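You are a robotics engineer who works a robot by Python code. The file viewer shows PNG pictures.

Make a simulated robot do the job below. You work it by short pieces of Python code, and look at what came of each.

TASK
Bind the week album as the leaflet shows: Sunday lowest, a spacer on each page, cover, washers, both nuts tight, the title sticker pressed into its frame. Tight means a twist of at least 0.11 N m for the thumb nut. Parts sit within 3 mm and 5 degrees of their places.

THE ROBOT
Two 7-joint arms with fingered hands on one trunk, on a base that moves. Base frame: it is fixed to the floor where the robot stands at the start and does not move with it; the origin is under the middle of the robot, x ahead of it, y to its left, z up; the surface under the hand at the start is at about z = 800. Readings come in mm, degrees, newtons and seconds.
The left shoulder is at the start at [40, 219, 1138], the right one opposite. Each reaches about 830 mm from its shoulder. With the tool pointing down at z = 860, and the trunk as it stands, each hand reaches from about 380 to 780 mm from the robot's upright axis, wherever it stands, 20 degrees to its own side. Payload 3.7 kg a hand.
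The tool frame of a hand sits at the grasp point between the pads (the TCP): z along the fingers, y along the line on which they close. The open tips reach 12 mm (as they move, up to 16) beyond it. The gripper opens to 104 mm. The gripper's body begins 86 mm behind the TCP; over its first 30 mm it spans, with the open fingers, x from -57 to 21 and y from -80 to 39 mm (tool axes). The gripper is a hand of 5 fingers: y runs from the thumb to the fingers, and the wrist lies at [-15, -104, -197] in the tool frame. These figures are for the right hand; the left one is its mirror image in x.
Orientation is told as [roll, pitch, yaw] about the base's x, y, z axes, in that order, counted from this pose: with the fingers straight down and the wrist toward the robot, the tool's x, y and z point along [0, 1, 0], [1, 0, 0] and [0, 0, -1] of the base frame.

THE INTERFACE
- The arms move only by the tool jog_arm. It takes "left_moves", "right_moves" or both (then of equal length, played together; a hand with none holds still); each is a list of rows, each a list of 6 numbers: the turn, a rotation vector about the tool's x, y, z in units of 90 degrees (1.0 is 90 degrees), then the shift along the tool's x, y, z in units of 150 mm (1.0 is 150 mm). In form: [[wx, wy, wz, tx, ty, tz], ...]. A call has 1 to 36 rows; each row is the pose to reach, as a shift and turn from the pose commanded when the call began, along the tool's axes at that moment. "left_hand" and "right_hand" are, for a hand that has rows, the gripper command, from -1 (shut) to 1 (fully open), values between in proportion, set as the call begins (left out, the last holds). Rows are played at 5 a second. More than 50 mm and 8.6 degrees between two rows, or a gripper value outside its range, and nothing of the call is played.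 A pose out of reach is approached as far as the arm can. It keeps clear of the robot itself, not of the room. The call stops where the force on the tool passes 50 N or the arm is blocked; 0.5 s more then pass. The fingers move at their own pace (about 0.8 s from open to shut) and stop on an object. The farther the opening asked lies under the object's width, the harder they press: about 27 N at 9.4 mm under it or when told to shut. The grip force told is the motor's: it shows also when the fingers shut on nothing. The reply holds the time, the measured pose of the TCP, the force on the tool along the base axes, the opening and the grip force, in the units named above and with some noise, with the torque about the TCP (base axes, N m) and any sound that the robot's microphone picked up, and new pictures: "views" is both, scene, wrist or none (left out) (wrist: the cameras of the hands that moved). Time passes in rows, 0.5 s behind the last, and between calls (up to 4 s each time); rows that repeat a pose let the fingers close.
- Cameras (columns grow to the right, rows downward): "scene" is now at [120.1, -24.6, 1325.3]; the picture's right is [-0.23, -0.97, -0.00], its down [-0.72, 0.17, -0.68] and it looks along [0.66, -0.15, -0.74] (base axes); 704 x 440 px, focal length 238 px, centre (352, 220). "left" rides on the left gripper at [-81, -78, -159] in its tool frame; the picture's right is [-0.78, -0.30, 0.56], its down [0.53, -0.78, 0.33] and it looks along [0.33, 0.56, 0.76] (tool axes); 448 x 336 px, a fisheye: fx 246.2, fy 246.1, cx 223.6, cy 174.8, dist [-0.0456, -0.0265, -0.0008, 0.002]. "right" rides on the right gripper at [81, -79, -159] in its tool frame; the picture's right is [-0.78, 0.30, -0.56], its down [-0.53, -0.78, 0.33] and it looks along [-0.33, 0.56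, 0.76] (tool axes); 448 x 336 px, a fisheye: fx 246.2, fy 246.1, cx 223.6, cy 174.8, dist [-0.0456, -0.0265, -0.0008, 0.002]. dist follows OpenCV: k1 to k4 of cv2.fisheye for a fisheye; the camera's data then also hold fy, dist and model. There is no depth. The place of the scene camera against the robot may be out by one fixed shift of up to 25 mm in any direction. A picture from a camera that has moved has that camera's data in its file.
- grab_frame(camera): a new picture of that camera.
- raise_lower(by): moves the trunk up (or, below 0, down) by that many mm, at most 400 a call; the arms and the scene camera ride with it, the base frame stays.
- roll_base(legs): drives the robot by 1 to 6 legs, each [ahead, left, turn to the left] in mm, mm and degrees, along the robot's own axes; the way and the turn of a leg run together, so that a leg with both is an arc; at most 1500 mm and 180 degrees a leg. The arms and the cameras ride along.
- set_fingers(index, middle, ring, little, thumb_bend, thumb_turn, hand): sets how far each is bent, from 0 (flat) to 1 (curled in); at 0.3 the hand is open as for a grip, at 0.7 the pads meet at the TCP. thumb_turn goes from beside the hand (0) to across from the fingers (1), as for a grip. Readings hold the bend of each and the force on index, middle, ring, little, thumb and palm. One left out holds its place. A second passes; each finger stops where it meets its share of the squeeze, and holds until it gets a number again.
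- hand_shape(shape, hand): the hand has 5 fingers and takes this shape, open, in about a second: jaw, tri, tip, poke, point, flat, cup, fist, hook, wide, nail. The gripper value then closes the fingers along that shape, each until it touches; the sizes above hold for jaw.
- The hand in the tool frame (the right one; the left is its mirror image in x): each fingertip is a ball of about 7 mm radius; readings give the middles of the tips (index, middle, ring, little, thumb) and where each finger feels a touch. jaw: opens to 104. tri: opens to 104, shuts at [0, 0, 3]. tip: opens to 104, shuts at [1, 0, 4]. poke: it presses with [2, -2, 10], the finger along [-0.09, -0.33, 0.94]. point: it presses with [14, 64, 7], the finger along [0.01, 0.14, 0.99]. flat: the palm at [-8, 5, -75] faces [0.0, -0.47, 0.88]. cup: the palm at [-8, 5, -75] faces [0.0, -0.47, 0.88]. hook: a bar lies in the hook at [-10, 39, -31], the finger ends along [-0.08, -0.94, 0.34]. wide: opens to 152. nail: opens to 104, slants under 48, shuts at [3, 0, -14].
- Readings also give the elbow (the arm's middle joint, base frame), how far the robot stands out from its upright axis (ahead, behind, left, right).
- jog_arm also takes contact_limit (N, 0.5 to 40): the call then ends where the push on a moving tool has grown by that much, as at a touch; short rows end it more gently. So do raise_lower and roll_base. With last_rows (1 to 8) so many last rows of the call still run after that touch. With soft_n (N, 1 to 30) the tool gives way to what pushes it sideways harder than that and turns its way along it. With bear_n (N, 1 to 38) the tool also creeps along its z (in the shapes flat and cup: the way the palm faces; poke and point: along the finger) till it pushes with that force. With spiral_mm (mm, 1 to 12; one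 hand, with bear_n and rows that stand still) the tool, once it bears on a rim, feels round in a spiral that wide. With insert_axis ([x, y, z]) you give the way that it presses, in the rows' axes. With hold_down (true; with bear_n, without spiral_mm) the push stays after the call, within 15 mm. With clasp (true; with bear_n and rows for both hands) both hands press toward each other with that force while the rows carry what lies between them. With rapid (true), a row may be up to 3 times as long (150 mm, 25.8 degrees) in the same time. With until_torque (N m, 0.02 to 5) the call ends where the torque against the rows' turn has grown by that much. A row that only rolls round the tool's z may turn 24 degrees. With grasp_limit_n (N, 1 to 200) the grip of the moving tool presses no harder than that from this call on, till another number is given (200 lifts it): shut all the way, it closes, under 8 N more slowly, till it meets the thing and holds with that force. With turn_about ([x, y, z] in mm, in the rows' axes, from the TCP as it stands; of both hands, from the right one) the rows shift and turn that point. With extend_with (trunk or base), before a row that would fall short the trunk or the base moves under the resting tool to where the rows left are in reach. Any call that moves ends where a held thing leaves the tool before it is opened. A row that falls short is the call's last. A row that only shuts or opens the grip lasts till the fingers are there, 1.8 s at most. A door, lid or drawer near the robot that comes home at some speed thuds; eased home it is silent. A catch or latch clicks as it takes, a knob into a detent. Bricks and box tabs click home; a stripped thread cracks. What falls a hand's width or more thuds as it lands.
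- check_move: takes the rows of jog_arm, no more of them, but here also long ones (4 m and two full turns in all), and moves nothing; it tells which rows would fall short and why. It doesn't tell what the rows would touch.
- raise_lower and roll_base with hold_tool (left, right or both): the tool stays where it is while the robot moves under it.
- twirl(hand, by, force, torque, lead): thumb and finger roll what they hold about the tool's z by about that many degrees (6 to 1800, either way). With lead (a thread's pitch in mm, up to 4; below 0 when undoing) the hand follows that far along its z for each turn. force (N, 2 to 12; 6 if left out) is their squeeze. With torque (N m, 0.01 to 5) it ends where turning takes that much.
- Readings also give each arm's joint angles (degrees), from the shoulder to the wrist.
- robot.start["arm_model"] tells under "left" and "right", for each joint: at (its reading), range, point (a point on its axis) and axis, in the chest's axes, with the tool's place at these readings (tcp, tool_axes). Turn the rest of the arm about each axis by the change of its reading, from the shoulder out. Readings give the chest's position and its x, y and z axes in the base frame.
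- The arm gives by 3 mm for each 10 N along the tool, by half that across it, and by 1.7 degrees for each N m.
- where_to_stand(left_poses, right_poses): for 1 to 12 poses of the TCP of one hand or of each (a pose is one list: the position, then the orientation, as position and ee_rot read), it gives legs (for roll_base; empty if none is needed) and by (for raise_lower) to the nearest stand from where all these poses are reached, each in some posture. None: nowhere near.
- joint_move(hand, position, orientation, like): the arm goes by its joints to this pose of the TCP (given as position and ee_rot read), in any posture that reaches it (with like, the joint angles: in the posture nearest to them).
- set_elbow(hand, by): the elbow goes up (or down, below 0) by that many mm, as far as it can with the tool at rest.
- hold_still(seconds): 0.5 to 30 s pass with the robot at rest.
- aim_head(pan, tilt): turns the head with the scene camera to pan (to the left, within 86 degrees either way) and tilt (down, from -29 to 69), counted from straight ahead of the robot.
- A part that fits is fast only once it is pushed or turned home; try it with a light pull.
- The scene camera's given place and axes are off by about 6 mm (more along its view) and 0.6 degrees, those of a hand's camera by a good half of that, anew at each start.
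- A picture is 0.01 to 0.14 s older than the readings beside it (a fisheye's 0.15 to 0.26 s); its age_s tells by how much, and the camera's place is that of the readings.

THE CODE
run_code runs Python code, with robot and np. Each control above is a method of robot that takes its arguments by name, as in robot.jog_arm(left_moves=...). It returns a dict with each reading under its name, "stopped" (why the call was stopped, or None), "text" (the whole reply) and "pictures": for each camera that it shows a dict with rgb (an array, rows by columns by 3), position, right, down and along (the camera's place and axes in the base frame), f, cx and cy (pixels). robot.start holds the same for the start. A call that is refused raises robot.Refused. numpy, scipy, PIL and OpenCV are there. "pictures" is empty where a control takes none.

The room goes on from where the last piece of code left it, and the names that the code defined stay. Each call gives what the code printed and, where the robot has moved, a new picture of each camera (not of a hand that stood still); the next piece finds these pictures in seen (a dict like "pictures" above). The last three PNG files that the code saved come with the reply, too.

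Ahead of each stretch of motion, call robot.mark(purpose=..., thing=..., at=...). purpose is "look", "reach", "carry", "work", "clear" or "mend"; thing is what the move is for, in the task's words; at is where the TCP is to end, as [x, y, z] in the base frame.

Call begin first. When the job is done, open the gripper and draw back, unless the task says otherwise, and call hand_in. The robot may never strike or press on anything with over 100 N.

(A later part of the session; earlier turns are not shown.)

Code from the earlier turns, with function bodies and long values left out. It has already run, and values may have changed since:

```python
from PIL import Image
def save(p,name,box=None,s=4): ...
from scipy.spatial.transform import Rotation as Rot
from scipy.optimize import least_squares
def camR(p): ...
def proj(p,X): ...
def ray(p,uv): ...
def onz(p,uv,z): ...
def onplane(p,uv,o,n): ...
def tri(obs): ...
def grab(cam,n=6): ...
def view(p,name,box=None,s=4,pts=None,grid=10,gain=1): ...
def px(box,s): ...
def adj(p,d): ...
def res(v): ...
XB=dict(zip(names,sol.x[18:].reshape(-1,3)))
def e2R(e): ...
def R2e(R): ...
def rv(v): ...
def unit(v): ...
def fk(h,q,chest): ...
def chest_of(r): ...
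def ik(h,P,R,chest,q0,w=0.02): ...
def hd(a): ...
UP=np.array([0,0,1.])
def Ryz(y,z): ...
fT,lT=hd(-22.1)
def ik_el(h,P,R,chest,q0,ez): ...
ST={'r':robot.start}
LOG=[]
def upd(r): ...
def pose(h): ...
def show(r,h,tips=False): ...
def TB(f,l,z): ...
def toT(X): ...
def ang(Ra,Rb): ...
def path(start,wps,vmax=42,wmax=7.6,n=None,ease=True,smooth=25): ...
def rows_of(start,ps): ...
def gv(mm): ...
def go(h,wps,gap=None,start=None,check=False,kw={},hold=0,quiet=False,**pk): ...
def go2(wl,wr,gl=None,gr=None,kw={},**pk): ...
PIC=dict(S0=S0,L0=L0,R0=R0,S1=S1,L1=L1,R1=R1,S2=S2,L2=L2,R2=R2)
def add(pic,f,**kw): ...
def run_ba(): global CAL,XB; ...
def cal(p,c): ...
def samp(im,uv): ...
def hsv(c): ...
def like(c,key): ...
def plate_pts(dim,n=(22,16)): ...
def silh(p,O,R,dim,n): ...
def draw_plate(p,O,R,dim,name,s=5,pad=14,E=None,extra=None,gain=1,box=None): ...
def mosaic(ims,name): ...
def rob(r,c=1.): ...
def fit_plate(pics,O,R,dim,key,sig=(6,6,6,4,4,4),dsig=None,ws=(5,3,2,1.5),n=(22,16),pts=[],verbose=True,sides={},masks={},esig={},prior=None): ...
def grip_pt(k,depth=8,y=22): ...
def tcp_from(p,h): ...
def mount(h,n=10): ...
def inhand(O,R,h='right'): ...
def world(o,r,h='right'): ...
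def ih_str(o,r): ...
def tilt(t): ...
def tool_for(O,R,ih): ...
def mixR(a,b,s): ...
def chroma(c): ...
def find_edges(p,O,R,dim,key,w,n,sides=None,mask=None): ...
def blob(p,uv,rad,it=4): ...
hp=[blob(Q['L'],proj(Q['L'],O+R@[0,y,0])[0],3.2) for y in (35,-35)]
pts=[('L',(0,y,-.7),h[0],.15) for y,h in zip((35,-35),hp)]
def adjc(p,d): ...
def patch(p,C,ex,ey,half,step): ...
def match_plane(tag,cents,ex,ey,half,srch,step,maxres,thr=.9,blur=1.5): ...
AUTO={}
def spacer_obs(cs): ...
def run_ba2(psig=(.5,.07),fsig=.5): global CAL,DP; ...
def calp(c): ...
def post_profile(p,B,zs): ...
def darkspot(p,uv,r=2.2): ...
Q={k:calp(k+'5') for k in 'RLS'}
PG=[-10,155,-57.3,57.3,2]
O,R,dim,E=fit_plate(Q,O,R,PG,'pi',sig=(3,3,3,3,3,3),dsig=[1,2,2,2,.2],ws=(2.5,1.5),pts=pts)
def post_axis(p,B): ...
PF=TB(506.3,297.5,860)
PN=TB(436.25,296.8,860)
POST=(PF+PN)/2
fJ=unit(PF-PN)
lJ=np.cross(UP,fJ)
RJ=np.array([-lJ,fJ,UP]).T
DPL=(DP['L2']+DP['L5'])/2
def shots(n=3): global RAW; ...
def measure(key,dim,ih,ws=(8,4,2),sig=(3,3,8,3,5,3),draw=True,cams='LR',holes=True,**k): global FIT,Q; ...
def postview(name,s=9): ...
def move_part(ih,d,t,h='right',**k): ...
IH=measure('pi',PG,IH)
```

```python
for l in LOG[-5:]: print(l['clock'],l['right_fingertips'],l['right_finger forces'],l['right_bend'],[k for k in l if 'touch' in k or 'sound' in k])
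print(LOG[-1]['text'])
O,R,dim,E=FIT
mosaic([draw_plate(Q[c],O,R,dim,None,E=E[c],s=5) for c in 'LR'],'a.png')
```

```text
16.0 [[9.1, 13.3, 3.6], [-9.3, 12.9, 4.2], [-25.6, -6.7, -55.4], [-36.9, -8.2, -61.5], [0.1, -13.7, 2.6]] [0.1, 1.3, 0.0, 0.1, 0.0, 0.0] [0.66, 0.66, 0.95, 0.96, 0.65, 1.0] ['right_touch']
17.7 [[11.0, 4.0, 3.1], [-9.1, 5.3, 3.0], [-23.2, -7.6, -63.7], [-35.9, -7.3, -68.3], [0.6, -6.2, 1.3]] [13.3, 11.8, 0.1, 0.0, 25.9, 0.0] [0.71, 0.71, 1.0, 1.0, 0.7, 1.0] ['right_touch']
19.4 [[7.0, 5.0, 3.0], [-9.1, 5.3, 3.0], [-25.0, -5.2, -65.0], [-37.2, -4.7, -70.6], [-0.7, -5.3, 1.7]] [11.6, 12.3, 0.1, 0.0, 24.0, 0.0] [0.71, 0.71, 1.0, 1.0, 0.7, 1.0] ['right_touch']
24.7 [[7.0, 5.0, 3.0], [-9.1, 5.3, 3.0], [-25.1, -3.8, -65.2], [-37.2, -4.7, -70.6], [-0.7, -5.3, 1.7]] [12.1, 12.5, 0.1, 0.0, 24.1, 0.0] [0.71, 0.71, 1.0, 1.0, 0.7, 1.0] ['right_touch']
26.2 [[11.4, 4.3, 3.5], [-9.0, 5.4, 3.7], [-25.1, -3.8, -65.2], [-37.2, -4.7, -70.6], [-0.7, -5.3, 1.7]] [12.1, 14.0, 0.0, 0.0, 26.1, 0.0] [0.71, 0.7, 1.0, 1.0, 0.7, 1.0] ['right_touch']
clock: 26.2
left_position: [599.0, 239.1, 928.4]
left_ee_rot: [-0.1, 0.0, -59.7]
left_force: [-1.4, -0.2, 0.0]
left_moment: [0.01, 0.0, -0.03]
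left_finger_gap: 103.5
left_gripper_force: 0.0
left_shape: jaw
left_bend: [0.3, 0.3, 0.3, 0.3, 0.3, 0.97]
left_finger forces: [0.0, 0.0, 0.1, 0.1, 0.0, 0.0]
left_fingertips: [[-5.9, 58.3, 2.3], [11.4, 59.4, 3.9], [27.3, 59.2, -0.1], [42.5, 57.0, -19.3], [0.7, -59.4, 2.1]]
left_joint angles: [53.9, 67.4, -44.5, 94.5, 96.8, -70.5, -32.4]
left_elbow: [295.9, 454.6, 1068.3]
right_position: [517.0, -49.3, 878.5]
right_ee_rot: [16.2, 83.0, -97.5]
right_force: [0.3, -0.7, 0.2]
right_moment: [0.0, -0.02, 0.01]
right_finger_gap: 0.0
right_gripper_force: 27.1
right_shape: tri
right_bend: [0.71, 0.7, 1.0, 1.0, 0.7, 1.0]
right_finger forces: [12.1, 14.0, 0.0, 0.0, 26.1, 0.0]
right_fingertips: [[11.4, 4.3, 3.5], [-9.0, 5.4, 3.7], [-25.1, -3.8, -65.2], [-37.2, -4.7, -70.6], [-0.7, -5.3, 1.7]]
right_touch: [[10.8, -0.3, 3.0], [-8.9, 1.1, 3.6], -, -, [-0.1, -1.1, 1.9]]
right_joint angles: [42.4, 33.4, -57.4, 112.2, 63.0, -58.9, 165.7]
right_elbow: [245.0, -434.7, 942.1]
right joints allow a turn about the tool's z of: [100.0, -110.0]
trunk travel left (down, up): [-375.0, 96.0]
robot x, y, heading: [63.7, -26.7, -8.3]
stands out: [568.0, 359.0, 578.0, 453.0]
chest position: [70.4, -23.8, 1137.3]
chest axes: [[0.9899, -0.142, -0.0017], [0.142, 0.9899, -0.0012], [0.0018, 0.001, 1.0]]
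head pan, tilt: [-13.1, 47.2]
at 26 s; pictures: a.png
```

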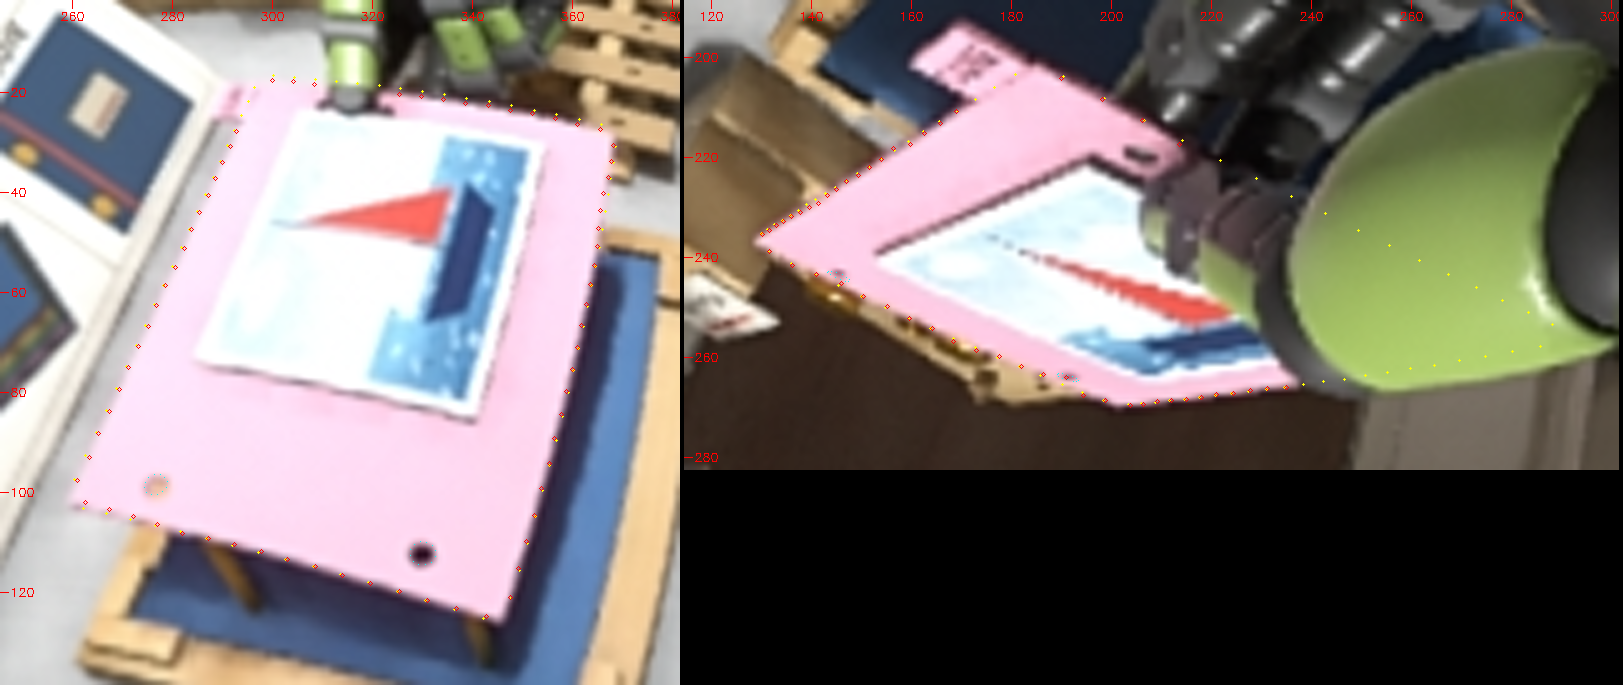

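```python
r=move_part(IH,[0,0,7],5,vmax=3,wmax=1.5); print(r['right_fingertips'])
IH=measure('pi',PG,IH)
```

```text
stopped None | t 27.7 | right [516.3, -49.8, 875.4] [-28.5, 81.5, -139.8] F [-0.1, -0.4, -0.6] M [-0.02, 0.04, 0.03] gap 0.0 grip 27.3 ff [11.1, 12.8, 0.0, 0.1, 23.7, 0.0]
   q [43.7, 32.9, -56.6, 108.5, 71.8, -61.4, 162.3] elbow [248.6, -431.0, 947.2] chest [70.5, -23.9, 1137.3]
[[5.1, 5.6, 3.7], [-10.1, 5.1, 4.2], [-25.1, -3.8, -65.2], [-37.2, -4.7, -70.6], [-1.8, -4.9, 2.0]]
fit pi  R:19(0.9),5(0.3),22(-0.1),16(0.1) L:13(-0.0),12(0.9),22(0.2),16(0.1) S:15(0.3),12(-0.7),22(-0.1),16(0.8)
in hand: origin [-33.3 -12.2 145.9] rot [ 3.67 -3.21  3.38] edge mid [-24.9  -2.1  -8.5] hole res [array([ 0.02, -0.02]), array([ 0.14, -0.18])]
vs posts (x right,y far,z) F [ 1.28 -9.67  6.2 ] N [ 4.73 -8.89 15.6 ] rot [-7.62 -3.7   3.08]
at 28 s; pictures: scene, right, a.png
```

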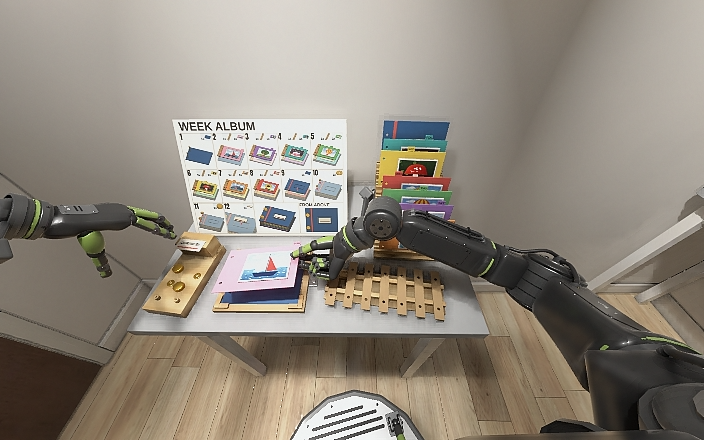

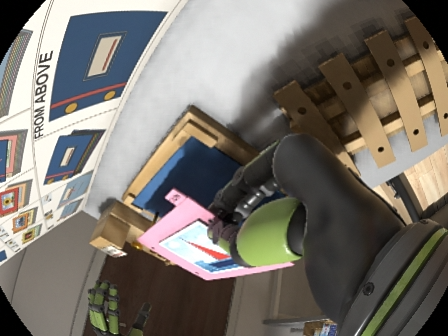

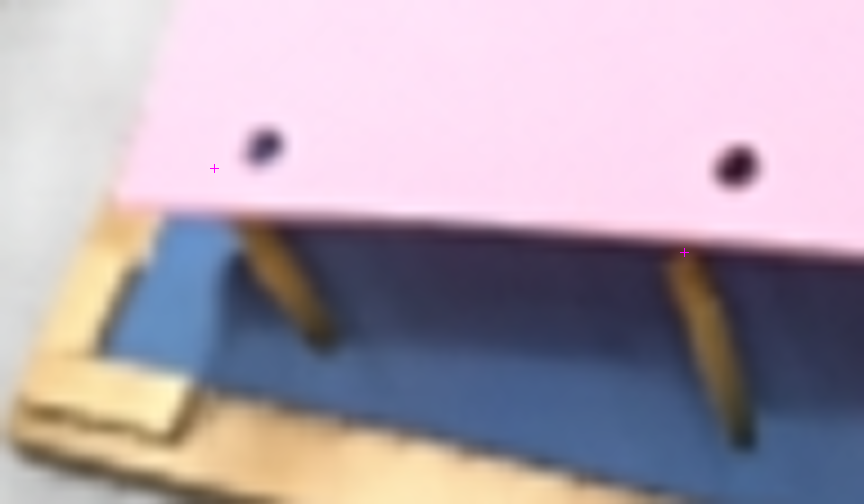

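```python
robot.mark(purpose='look',thing='Sunday page (steadiness of the pinch)',at=[float(x) for x in pose('right')[0]])
def watch(n,h='right',dt=.5):
    for i in range(n):
        r=upd(robot.hold_still(seconds=dt)); t=r[h+'_fingertips']; print(r['clock'],t[0],t[1],t[4],r[h+'_finger forces'][:2],r[h+'_finger forces'][4],r[h+'_gripper_force'])
watch(6)
```

```text
28.2 [5.1, 5.6, 3.7] [-10.1, 5.1, 4.2] [-1.8, -4.9, 2.0] [11.1, 12.8] 23.7 27.5
28.7 [9.2, 4.0, 2.5] [-10.1, 5.1, 4.2] [-1.0, -5.4, 1.9] [10.8, 14.5] 25.2 26.9
29.2 [8.8, 5.3, 3.1] [-10.1, 5.1, 4.2] [-1.0, -5.4, 1.9] [10.3, 14.6] 24.7 27.3
29.8 [8.8, 5.3, 3.1] [-10.1, 5.1, 4.2] [-1.0, -5.4, 1.9] [10.4, 14.6] 24.7 27.1
30.3 [7.4, 5.3, 2.5] [-10.1, 5.1, 4.2] [-1.0, -5.4, 1.9] [11.4, 12.9] 24.2 26.8
30.8 [2.5, 6.6, 3.5] [-9.6, 3.5, 2.2] [-2.0, -6.6, 2.2] [12.0, 13.0] 24.2 27.4
at 31 s; pictures: scene
```

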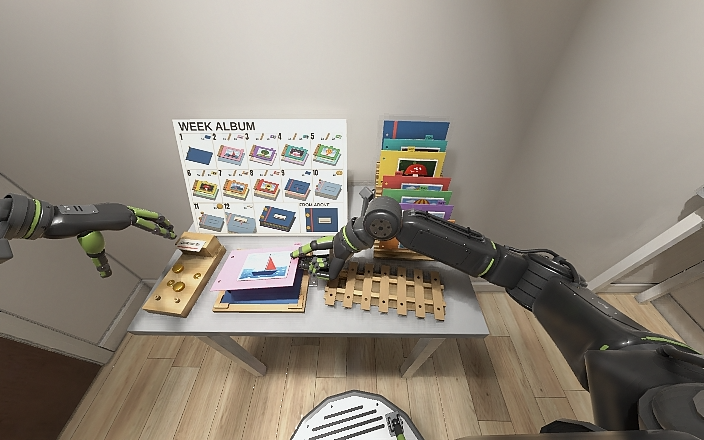

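```python
robot.mark(purpose='mend',thing='Sunday page (gentler pinch)',at=[float(x) for x in pose('right')[0]])
r=upd(robot.jog_arm(right_moves=[[0]*6],right_hand=-1,grasp_limit_n=12)); show(r,'right',True)
watch(5)
IH=measure('pi',PG,IH,ws=(12,6,3,2))
```

```text
stopped None | t 31.5 | right [516.2, -49.6, 875.6] [-28.4, 81.5, -139.7] F [0.0, -0.4, -0.5] M [-0.03, 0.01, -0.01] gap 0.1 grip 13.9 ff [4.1, 9.1, 0.0, 0.1, 12.9, 0.1]
   q [43.7, 32.9, -56.6, 108.6, 71.8, -61.4, 162.3] elbow [248.6, -431.0, 947.2] chest [70.5, -23.9, 1137.3]
   tips [[8.4, 5.4, 3.8], [-7.6, 4.6, 4.3], [-25.1, -3.8, -65.2], [-37.2, -4.7, -70.6], [-0.7, -6.1, 2.2]] bend [0.7, 0.7, 1.0, 1.0, 0.7, 1.0]
32.0 [8.4, 5.4, 3.8] [-9.6, 4.8, 4.0] [-1.7, -5.7, 3.3] [4.3, 6.4] 10.7 12.4
32.5 [8.4, 5.4, 3.8] [-9.6, 4.8, 4.0] [-1.7, -5.7, 3.3] [4.3, 6.3] 10.4 11.9
33.0 [8.4, 5.4, 3.8] [-9.6, 4.8, 4.0] [-1.7, -5.7, 3.3] [4.3, 6.4] 10.5 12.7
33.5 [8.4, 5.4, 3.8] [-9.6, 4.8, 4.0] [-1.7, -5.7, 3.3] [4.4, 6.4] 10.5 12.2
34.0 [8.4, 5.4, 3.8] [-9.6, 4.8, 4.0] [-1.7, -5.7, 3.3] [4.2, 6.4] 10.4 11.7
fit pi  R:19(0.6),5(0.2),22(0.0),15(0.1) L:18(0.2),13(0.6),22(0.3),16(0.1) S:15(0.1),12(-0.6),22(0.2),16(0.9)
in hand: origin [-31.3 -10.1 147. ] rot [ 2.96 -2.34  2.55] edge mid [-25.2  -2.   -7.7] hole res [array([ 0.06, -0.12]), array([ 0.19, -0.08])]
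vs posts (x right,y far,z) F [ 0.84 -8.17  4.54] N [ 3.43 -7.57 12.84] rot [-6.73 -4.46  2.39]
at 34 s; pictures: scene, a.png
```

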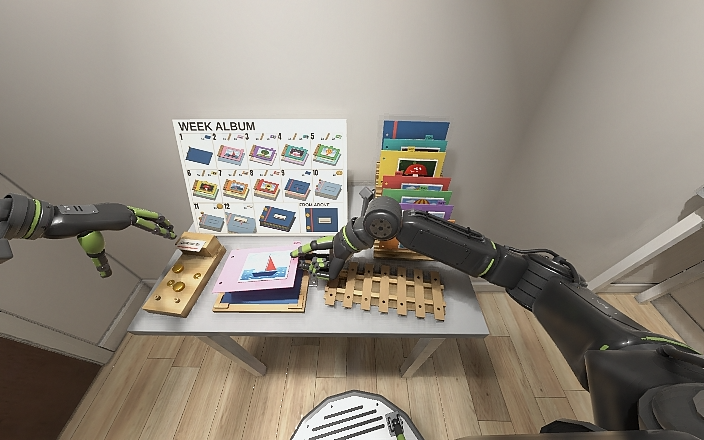

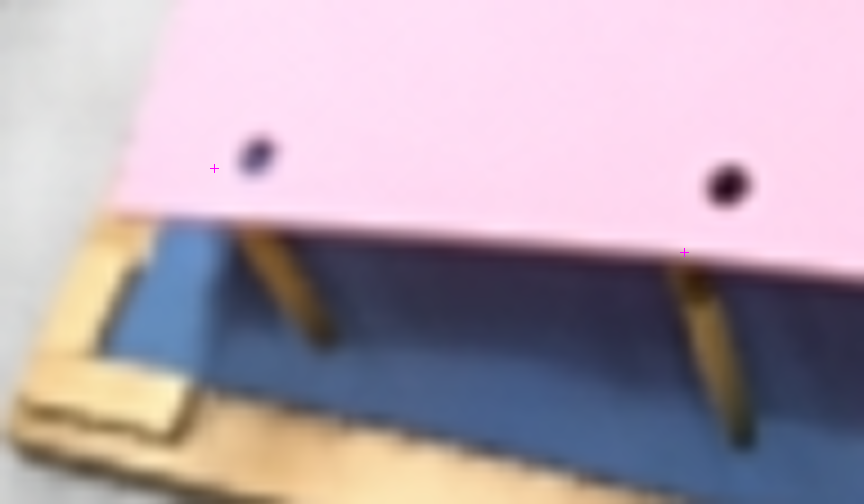

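```python
robot.mark(purpose='carry',thing='Sunday page',at=[float(x) for x in tool_for(POST,tilt(5),IH)[0]])
r=move_part(IH,[0,0,9],5,vmax=4,wmax=2); print(r['right_fingertips'])
IH=measure('pi',PG,IH)
```

```text
stopped None | t 35.4 | right [517.4, -48.6, 881.6] [18.5, 81.9, -95.3] F [-0.1, -0.6, 0.2] M [-0.01, 0.0, 0.0] gap 0.1 grip 12.0 ff [4.5, 6.7, 0.0, 0.1, 10.8, 0.0]
   q [43.3, 33.2, -57.4, 112.6, 62.5, -60.5, 166.4] elbow [246.7, -434.3, 946.9] chest [70.4, -23.8, 1137.3]
[[8.5, 5.1, 4.0], [-8.1, 4.7, 4.3], [-25.1, -3.8, -65.2], [-37.2, -4.7, -70.6], [-0.5, -7.7, 2.6]]
fit pi  R:19(0.6),-,13(0.1),16(-0.1) L:19(0.2),13(0.3),22(0.2),16(0.1) S:20(-0.5),13(-0.5),22(0.5),16(1.0)
in hand: origin [-27.9  -4.4 147.4] rot [ 1.28 -1.7   0.42] edge mid [-23.3  -0.9  -7.5] hole res [array([-0.21, -0.14]), array([ 0.19, -0.02])]
vs posts (x right,y far,z) F [0.46 3.08 6.22] N [-0.11  3.18  3.86] rot [ 1.9  -6.48 -0.58]
at 35 s; pictures: scene, right, a.png
```

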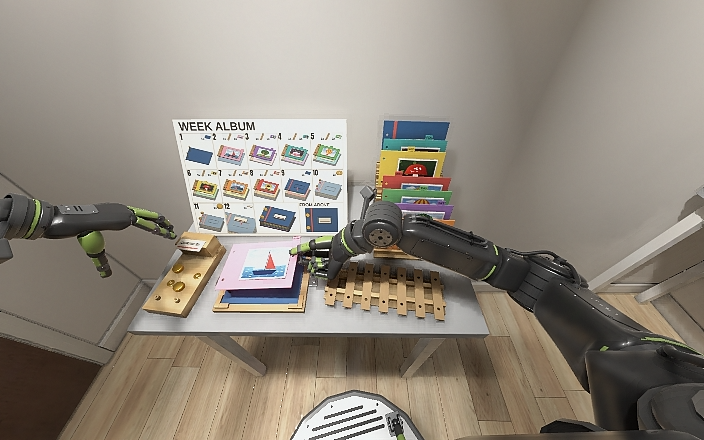

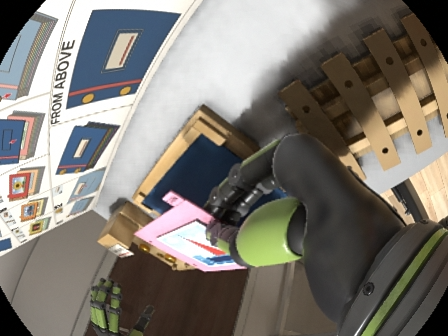

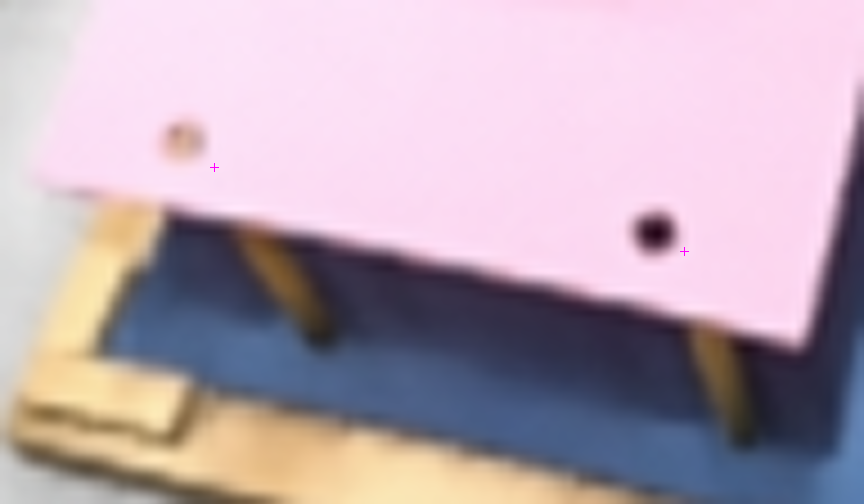

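```python
r=go('right',[tool_for(POST+UP*5,tilt(6.5),IH),tool_for(POST+UP*0,tilt(6.5),IH)],vmax=1.5,wmax=1,smooth=1); print(r['right_fingertips'])
IH=measure('pi',PG,IH,holes=False)
```

```text
stopped None | t 36.8 | right [516.8, -48.2, 875.8] [7.6, 81.8, -105.4] F [0.4, -0.5, -0.6] M [0.01, 0.0, 0.0] gap 0.1 grip 12.0 ff [4.3, 6.2, 0.0, 0.0, 10.3, 0.0]
   q [43.1, 32.8, -57.5, 111.4, 64.0, -60.6, 165.6] elbow [246.8, -429.9, 941.8] chest [70.4, -23.8, 1137.3]
[[8.3, 5.9, 4.4], [-8.1, 4.7, 4.3], [-25.1, -3.8, -65.2], [-37.2, -4.7, -70.6], [-0.5, -7.7, 2.6]]
fit pi  R:19(-0.1),4(0.7),15(-0.1),16(-0.1) L:13(-0.2),11(0.1),22(-0.2),16(0.0) S:18(0.1),12(-0.2),22(0.0),16(0.5)
in hand: origin [-27.5  -7.1 147.6] rot [ 2.06 -1.85  1.17] edge mid [-22.5  -1.4  -7.2] hole res []
vs posts (x right,y far,z) F [-0.33  0.56  1.21] N [0.04 0.62 1.59] rot [-0.29 -6.08  0.32]
at 37 s; pictures: scene, right, a.png
```

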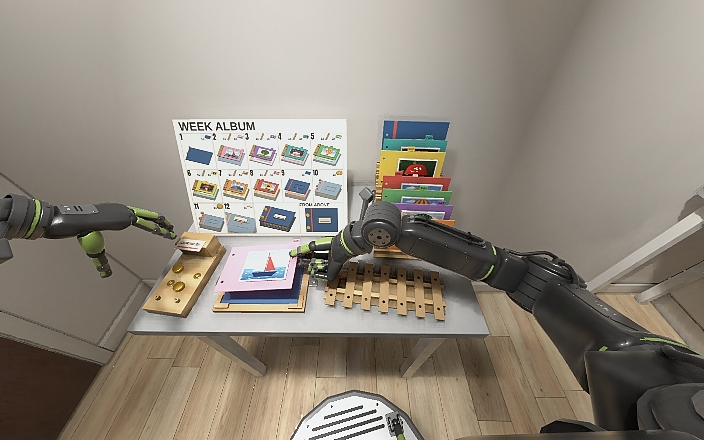

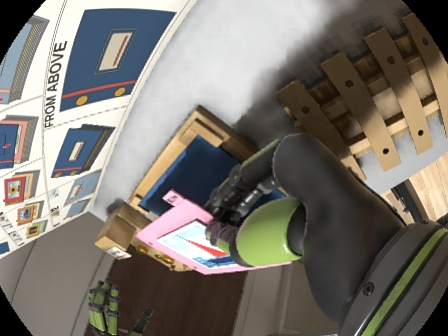

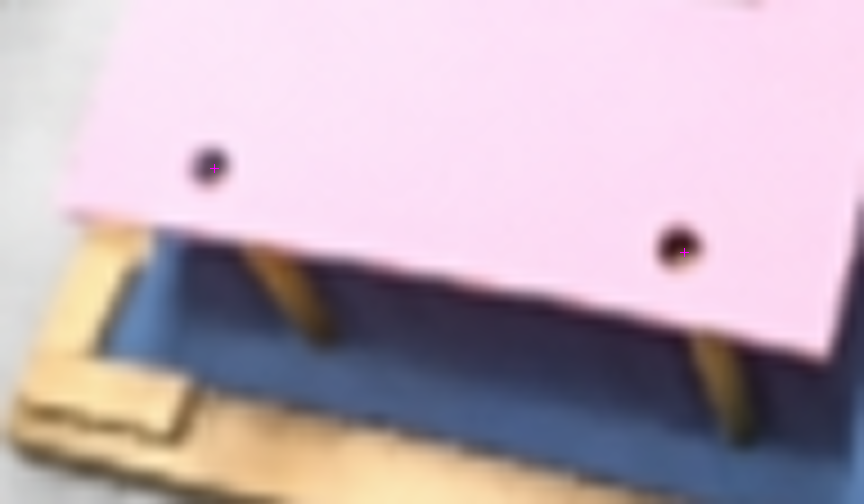

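```python
r=go('right',[tool_for(POST+UP*-2,tilt(6),IH),tool_for(POST+UP*-12,tilt(6),IH)],vmax=3,wmax=1,smooth=1); print(r['right_fingertips'])
IH=measure('pi',PG,IH,holes=False)
```

```text
stopped None | t 38.4 | right [514.8, -46.8, 862.3] [7.7, 81.9, -105.4] F [0.3, 1.0, 0.0] M [0.02, 0.02, 0.03] gap 0.1 grip 11.5 ff [4.5, 6.2, 0.1, 0.0, 10.4, 0.0]
   q [41.6, 32.8, -58.0, 110.6, 63.0, -59.1, 164.5] elbow [244.0, -429.3, 940.1] chest [70.5, -23.8, 1137.3]
[[8.3, 5.9, 4.4], [-8.1, 4.7, 4.3], [-25.1, -3.8, -65.2], [-37.2, -4.7, -70.6], [0.0, -6.9, 1.9]]
fit pi  R:18(0.2),4(-0.0),14(-0.0),15(0.3) L:16(-0.2),14(0.2),22(0.1),16(0.0) S:15(0.5),12(-0.2),21(0.1),14(0.2)
in hand: origin [-25.9  -8.2 145.8] rot [ 2.23 -1.53  1.2 ] edge mid [-21.9  -2.1  -9. ] hole res []
vs posts (x right,y far,z) F [  0.97  -0.06 -10.63] N [  0.82  -0.01 -10.28] rot [-0.3  -5.81 -0.11]
at 38 s; pictures: scene, right, a.png
```

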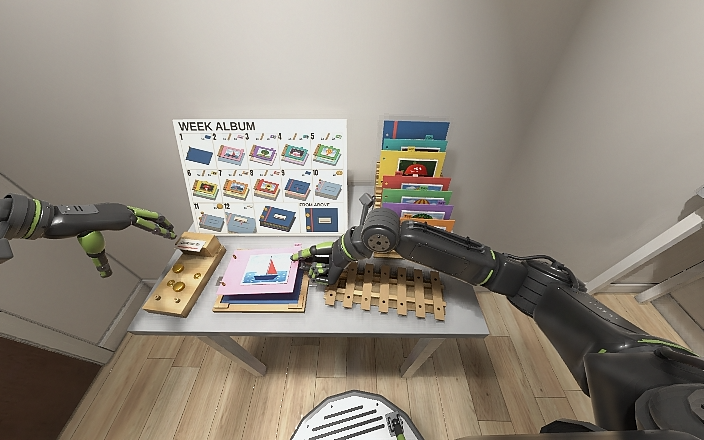

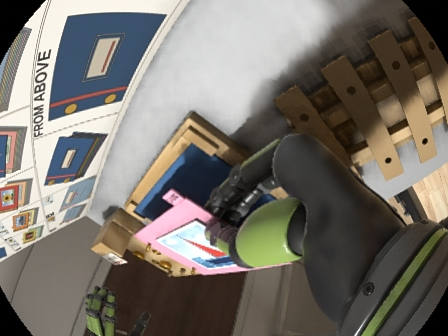

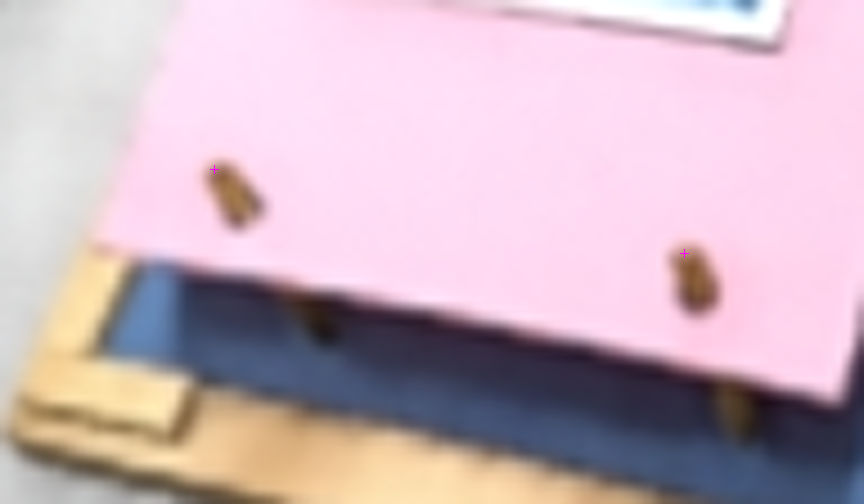

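```python
Rprev=Q['R']
IHg=IH
r=go('right',[tool_for(POST+UP*-36+RJ[:,0]*.9,tilt(11),IH)],vmax=5,wmax=1.5,kw=dict(contact_limit=6))
IH=measure('pi',PG,IH,holes=False,draw=False); pv=postview(None,6)
def spacer_guess(i):
    F,N=XB[f'sp{i}F'],XB[f'sp{i}N']; y=unit((F-N)*[1,1,0]); return (F+N)/2,np.array([np.cross(y,UP),y,UP]).T
SP=[-11,11,-57,57,3.5]
pics=dict(A=calp('R5'),B=Rprev,C=Q['R'],D=calp('L0'))
for i in (0,1):
    O,R,dim,E=fit_plate(pics,*spacer_guess(i),SP,'sp',sig=(1,1,1,.2,.2,.5),dsig=[2,2,2,2,1],ws=(3,2,1.5),n=(6,24)); print(toT(O),dim,toT(spacer_guess(i)[0]))
O,R,dim,E=fit_plate(pics,*spacer_guess(0),SP,'sp',sig=(1,1,1,.2,.2,.5),dsig=[2,2,2,2,1],ws=(3,2,1.5),n=(6,24))
mosaic([pv,draw_plate(Q['R'],O,R,dim,None,E=E['C'],s=6,pad=26,gain=1.6)],'a.png')
```

```text
stopped None | t 39.9 | right [516.4, -47.8, 849.9] [6.7, 76.8, -106.4] F [1.2, 0.1, 0.3] M [-0.04, 0.0, 0.01] gap 0.1 grip 12.0 ff [4.6, 6.1, 0.0, 0.1, 10.5, 0.1]
   q [43.6, 31.0, -59.8, 109.4, 60.8, -63.7, 166.7] elbow [255.1, -424.5, 942.1] chest [70.5, -23.7, 1137.3]
fit pi  R:19(0.0),4(1.5),15(0.1),16(-0.0) L:12(-0.0),12(0.2),22(0.0),16(0.1) S:20(0.2),12(-0.3),22(-0.1),12(0.5)
in hand: origin [-27.6 -11.8 147.8] rot [ 3.53 -1.75  2.31] edge mid [-23.1  -2.1  -6.9] hole res []
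vs posts (x right,y far,z) F [  0.28   0.22 -33.54] N [  0.11   0.28 -32.22] rot [-1.09 -9.59 -0.05]
fit sp  A:5(-0.3),24(-0.1),6(0.1),21(-0.2) B:6(0.0),23(-0.2),1(2.2),4(0.1) C:5(0.2),13(0.9),-,1(-1.8) D:5(-0.1),21(0.0),6(-0.4),24(0.4)
[467.22  62.65 818.12] [ -9.67   9.62 -56.81  57.17   2.05] [467.13  62.65 817.27]
fit sp  A:5(-0.8),21(-0.8),6(0.1),20(0.5) B:6(0.1),24(0.1),6(0.7),21(-0.1) C:5(-0.1),22(0.8),6(-0.3),23(-1.2) D:6(0.1),20(-0.2),6(-0.5),24(0.6)
[462.53  24.2  818.07] [-10.12   9.46 -56.88  57.28   1.4 ] [462.41  24.05 817.28]
fit sp  A:5(-0.3),24(-0.1),6(0.1),21(-0.2) B:6(0.0),23(-0.2),1(2.2),4(0.1) C:5(0.2),13(0.9),-,1(-1.8) D:5(-0.1),21(0.0),6(-0.4),24(0.4)
at 40 s; pictures: scene, right, a.png
```

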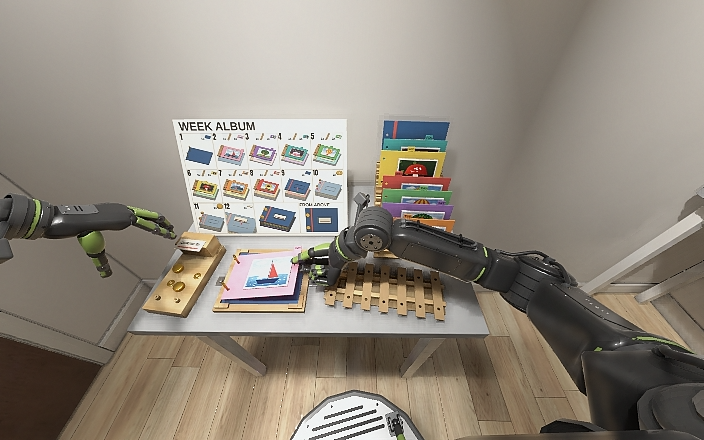

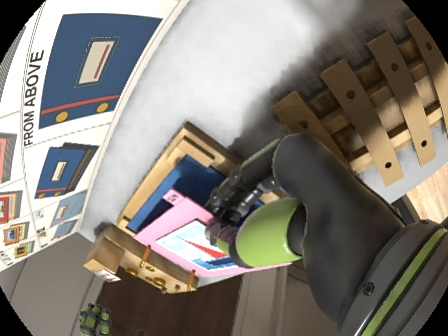

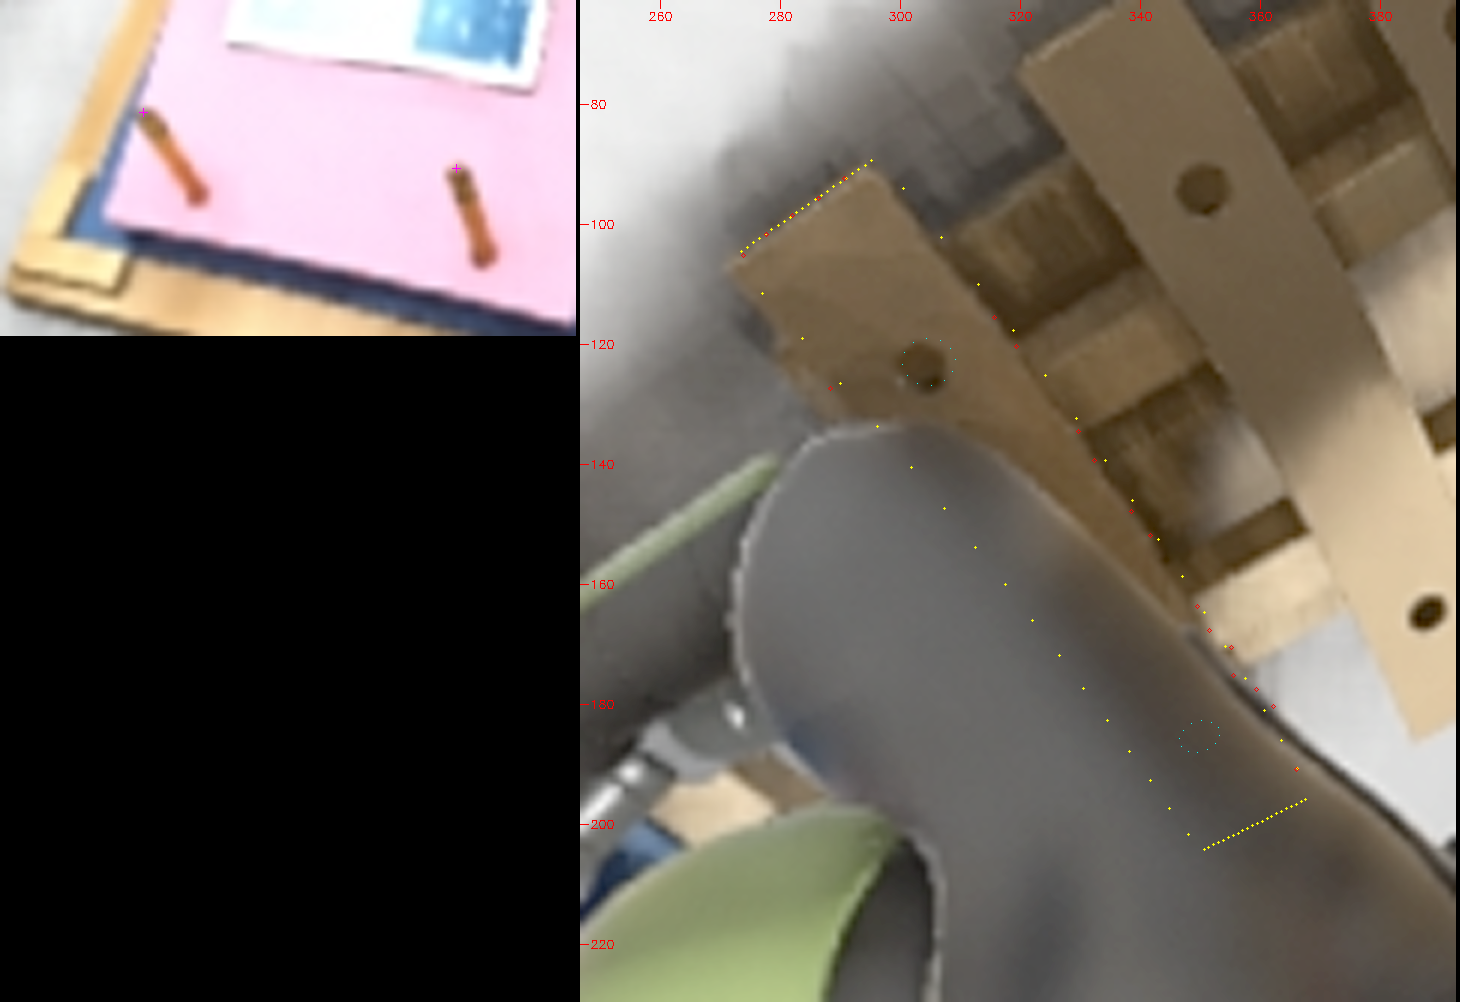

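```python
a=view(Q['R'],None,(130,235,205,300),9,grid=0,pts=proj(Q['R'],[PF+UP*2,PN+UP*2]))
PIC['R6']=RAW['R']
def spacer_pose(i,dz=0):
    O,R=spacer_guess(i); return O+UP*dz,R
Os,Rs=spacer_pose(0); Rsp=Ryz(-Rs[:,0],-UP); print(R2e(Rsp))
P,R=pose('right')
robot.mark(purpose='clear',thing='Sunday page',at=[float(x) for x in P-lJ*28])
r=go('right',[(P-lJ*28+UP*3,R)],gap=14,n=5,ease=False)
S_=grab('scene',1); Lq=grab('left',2)
mosaic([a,view(Lq,None,(250,20,400,175),4,grid=0)],'a.png')
```

```text
[ 0.   0.  60.9]
stopped None | t 41.3 | right [506.0, -71.5, 852.9] [6.6, 76.8, -106.5] F [0.1, 0.2, 1.1] M [0.0, 0.01, 0.01] gap 15.2 grip 0.0 ff [0.1, 0.9, 0.0, 0.0, 0.1, 0.0]
   q [43.0, 36.2, -59.3, 112.6, 63.5, -62.6, 165.5] elbow [237.1, -446.2, 949.0] chest [70.3, -24.0, 1137.4]
at 41 s; pictures: scene, right, a.png
```

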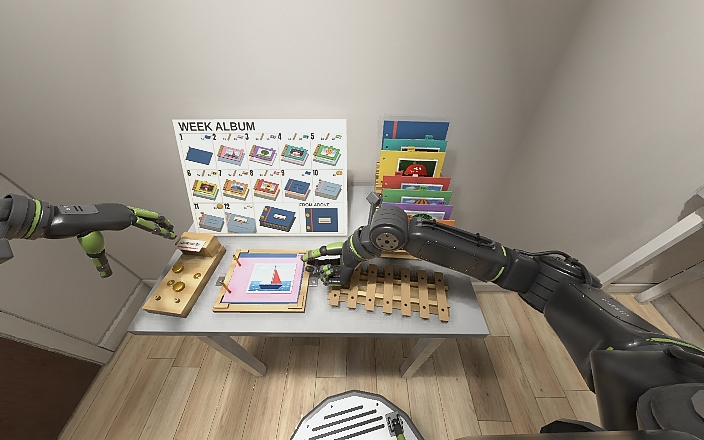

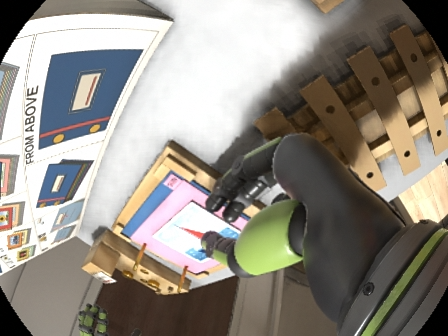

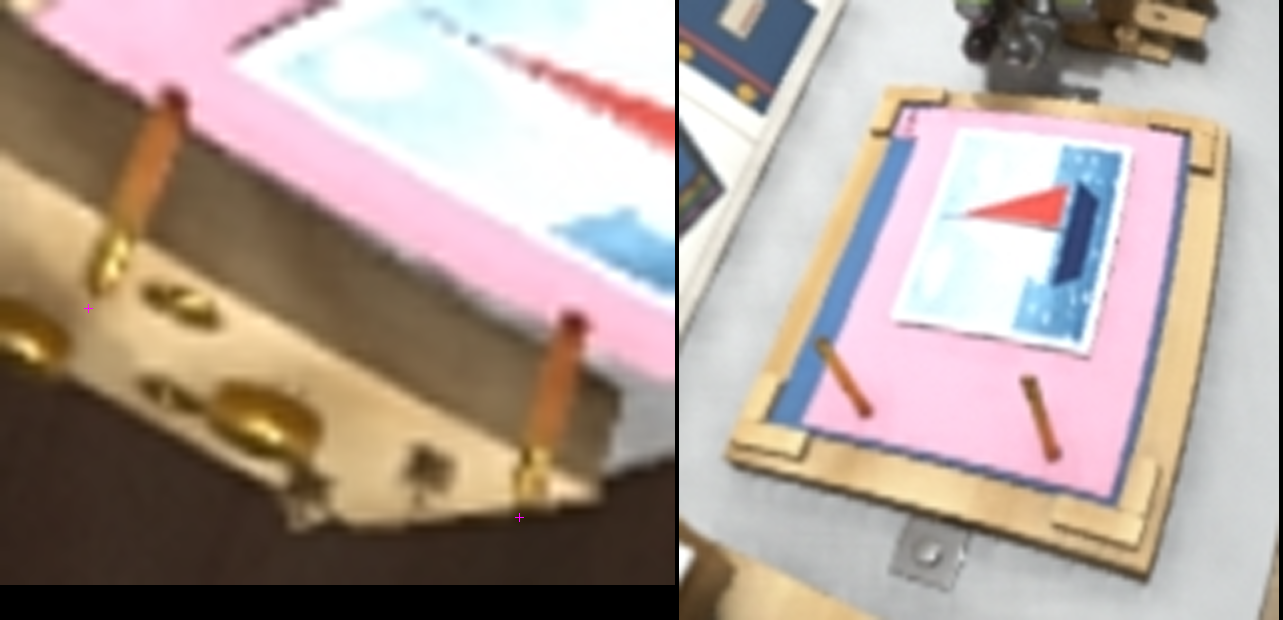

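```python
print(LOG[-1]['right_touch'],LOG[-2]['right_touch'],LOG[-2]['right_finger forces'])
Sx=grab('scene',2); Rx=grab('right',2)
old=[XB[k] for k in XB if k.startswith('sp')]
mosaic([view(Sx,None,(295,240,460,330),6,grid=0,pts=proj(cal(Sx,'S'),old)),view(Rx,None,(240,10,448,200),3,grid=0,gain=1.5,pts=proj(cal(Rx,'R'),old))],'a.png')
```

```text
[None, [-10.3, 48.4, -43.5], None, None, None] [[9.4, 1.4, 3.5], [-7.6, 0.1, 4.6], None, None, [-0.1, -0.9, 3.1]] [4.6, 6.1, 0.0, 0.1, 10.5, 0.1]
at 41 s; pictures: a.png
```

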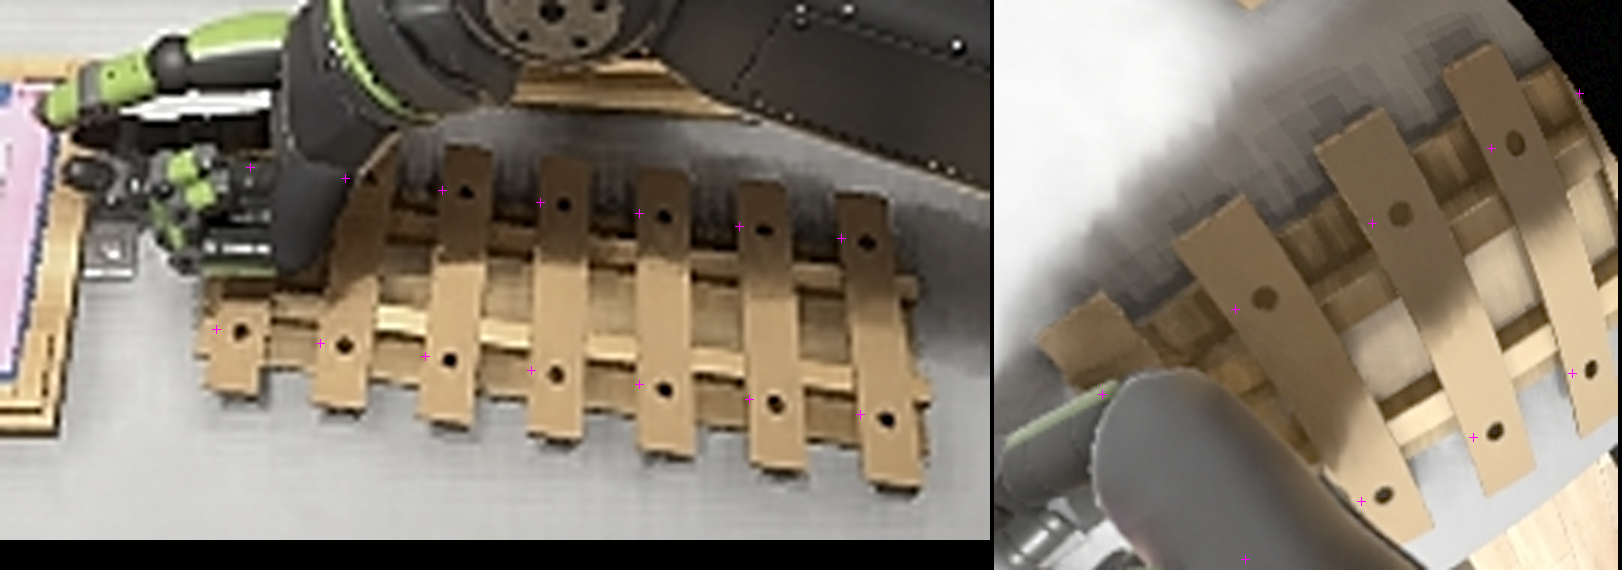

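```python
SP=[-10,10,-57,57,2]
def locate_spacers(pics,idx,shift0=np.zeros(3),quiet=False):
    """rigid planar update of the rack from hole spots"""
    ks=[f'sp{i}{s}' for i in idx for s in 'FN']; obs=[]
    for c,p in pics.items():
        for k in ks:
            X=XB[k]+shift0; uv=proj(p,X)[0]; H,W=p['rgb'].shape[:2]
            if not(8<uv[0]<W-8 and 8<uv[1]<H-8) or (X-p['position'])@p['along']<0: continue
            rad=np.linalg.norm(proj(p,X+3*p['right'])[0]-uv)
            with np.errstate(all='ignore'): u2,ra_,top=blob(p,uv,rad+.5,8)
            if not np.isfinite(u2).all(): continue
            a=np.linspace(0,6.28,8,endpoint=False); bg=samp(p['rgb'].astype(float),u2+(rad*1.3+1)*np.c_[np.cos(a),np.sin(a)])
            if np.linalg.norm(u2-uv)<rad*1.2+1 and top>20 and like(bg,'sp').mean()>.7 and .55*rad<ra_<1.3*rad: obs.append((c,k,u2,rad))
    C=np.mean([XB[k] for k in ks],0)
    T=lambda v,X:C+rv([0,0,v[2]])@(X-C)+[v[0],v[1],0]
    f=lambda v:np.r_[np.concatenate([rob((proj(pics[c],T(v,XB[k]))[0]-u)/(.5 if c=='S' else .3)) for c,k,u,_ in obs]),(v-[*shift0[:2],0])/5]
    v=least_squares(f,[*shift0[:2],0]).x
    if not quiet: print('rack moved',v,[(c,k,(proj(pics[c],T(v,XB[k]))[0]-u).round(1)) for c,k,u,_ in obs if c!='S'],len(obs))
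    for i in range(7):
        for s in 'FN': XB[f'sp{i}{s}']=T(v,XB[f'sp{i}{s}'])
XBold=dict(XB)
locate_spacers(dict(S=cal(Sx,'S'),R=cal(Rx,'R')),range(7),-lT*10)
Os,Rs=spacer_guess(0); Rsp=Ryz(-Rs[:,0],-UP); print(toT(Os),R2e(Rsp))
def joint_wps(h,P1,R1,q1guess,ez,n=6):
    ch=chest_of(ST['r']); q0=np.array(ST['r'][h+'_joint angles']); q1,e=ik_el(h,P1,R1,ch,np.array(q1guess,float),ez)
    return [fk(h,q0+(q1-q0)*s,ch) for s in np.linspace(0,1,n+1)[1:]],q1
J,q1=joint_wps('right',Os+UP*45,Rsp,[50,45,-64,115,63,-56,0],1000); print(q1)
for P,R,pts in J: print(toT(P).round(),'x',toT(R[:,0]),'z',toT(R[:,2]),'cam',toT(P+R@[81,-79,-159]).round(),'el',toT(pts[3]).round())
```

```text
rack moved [-4.62 -7.89 -0.26] [('R', 'sp1F', array([ 1.1, -3.6]))] 13
[466.34  53.54 817.27] [ 0.    0.   60.64]
[ 54.6   40.59 -63.65 118.52  67.22 -66.25   0.28]
[477. 124. 864.] x [0.87 0.36 0.34] z [-0.27  0.92 -0.29] cam [ 557.   20. 1009.] el [ 394. -323.  959.]
[460. 117. 868.] x [0.52 0.65 0.55] z [-0.48  0.76 -0.44] cam [ 522.   46. 1039.] el [ 399. -325.  967.]
[449. 103. 867.] x [0.04 0.78 0.62] z [-0.56  0.54 -0.63] cam [ 476.   56. 1054.] el [ 403. -327.  975.]
[446.  86. 864.] x [-0.44  0.72  0.53] z [-0.49  0.3  -0.82] cam [ 429.   48. 1054.] el [ 407. -330.  983.]
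[452.  68. 861.] x [-0.82  0.49  0.3 ] z [-0.29  0.1  -0.95] cam [ 392.   22. 1041.] el [ 411. -332.  992.]
[466.  54. 862.] x [-0.99  0.13  0.  ] z [ 0. -0. -1.] cam [ 376.  -15. 1021.] el [ 415. -334. 1000.]
at 41 s; pictures: none, as the robot has not moved
```

```python
P,R=pose('right')
wp=[(P+UP*28,R)]+[(TB(470,110-11*i,895),J[i][1]) for i in range(1,5)]+[(Os+UP*38,Rsp)]
robot.mark(purpose='reach',thing='first spacer',at=[float(x) for x in Os])
r=go('right',wp,gap=25,wmax=8.2); print(r['right_fingertips'])
Q=shots()
locate_spacers(dict(S=Q['S'],R=Q['R']),range(7))
view(Q['R'],'a.png',(60,100,330,336),4,grid=20,gain=1.3,pts=proj(Q['R'],[XB[k] for k in XB if k.startswith('sp')]))
```

```text
stopped None | t 46.5 | right [452.6, -126.8, 855.7] [-0.1, 0.0, 60.5] F [-0.4, -1.1, 0.0] M [0.04, 0.0, -0.01] gap 26.7 grip 0.0 ff [0.0, 0.0, 0.1, 0.1, 0.1, 0.0]
   q [63.4, 43.2, -75.7, 118.7, 68.4, -58.2, 4.1] elbow [265.1, -480.2, 1035.2] chest [69.4, -23.3, 1137.7]
[[9.9, 19.8, 3.2], [-9.0, 20.1, 4.0], [-24.5, -7.4, -56.0], [-35.7, -8.5, -61.9], [-0.1, -20.3, 2.6]]
rack moved [ 0.24  0.98 -0.13] [('R', 'sp0N', array([0.1, 0.1])), ('R', 'sp1F', array([ 0., -0.])), ('R', 'sp1N', array([-0.1, -0. ])), ('R', 'sp2F', array([0. , 0.3])), ('R', 'sp2N', array([-0.6,  0.2]))] 14
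at 47 s; pictures: scene, right, a.png
```

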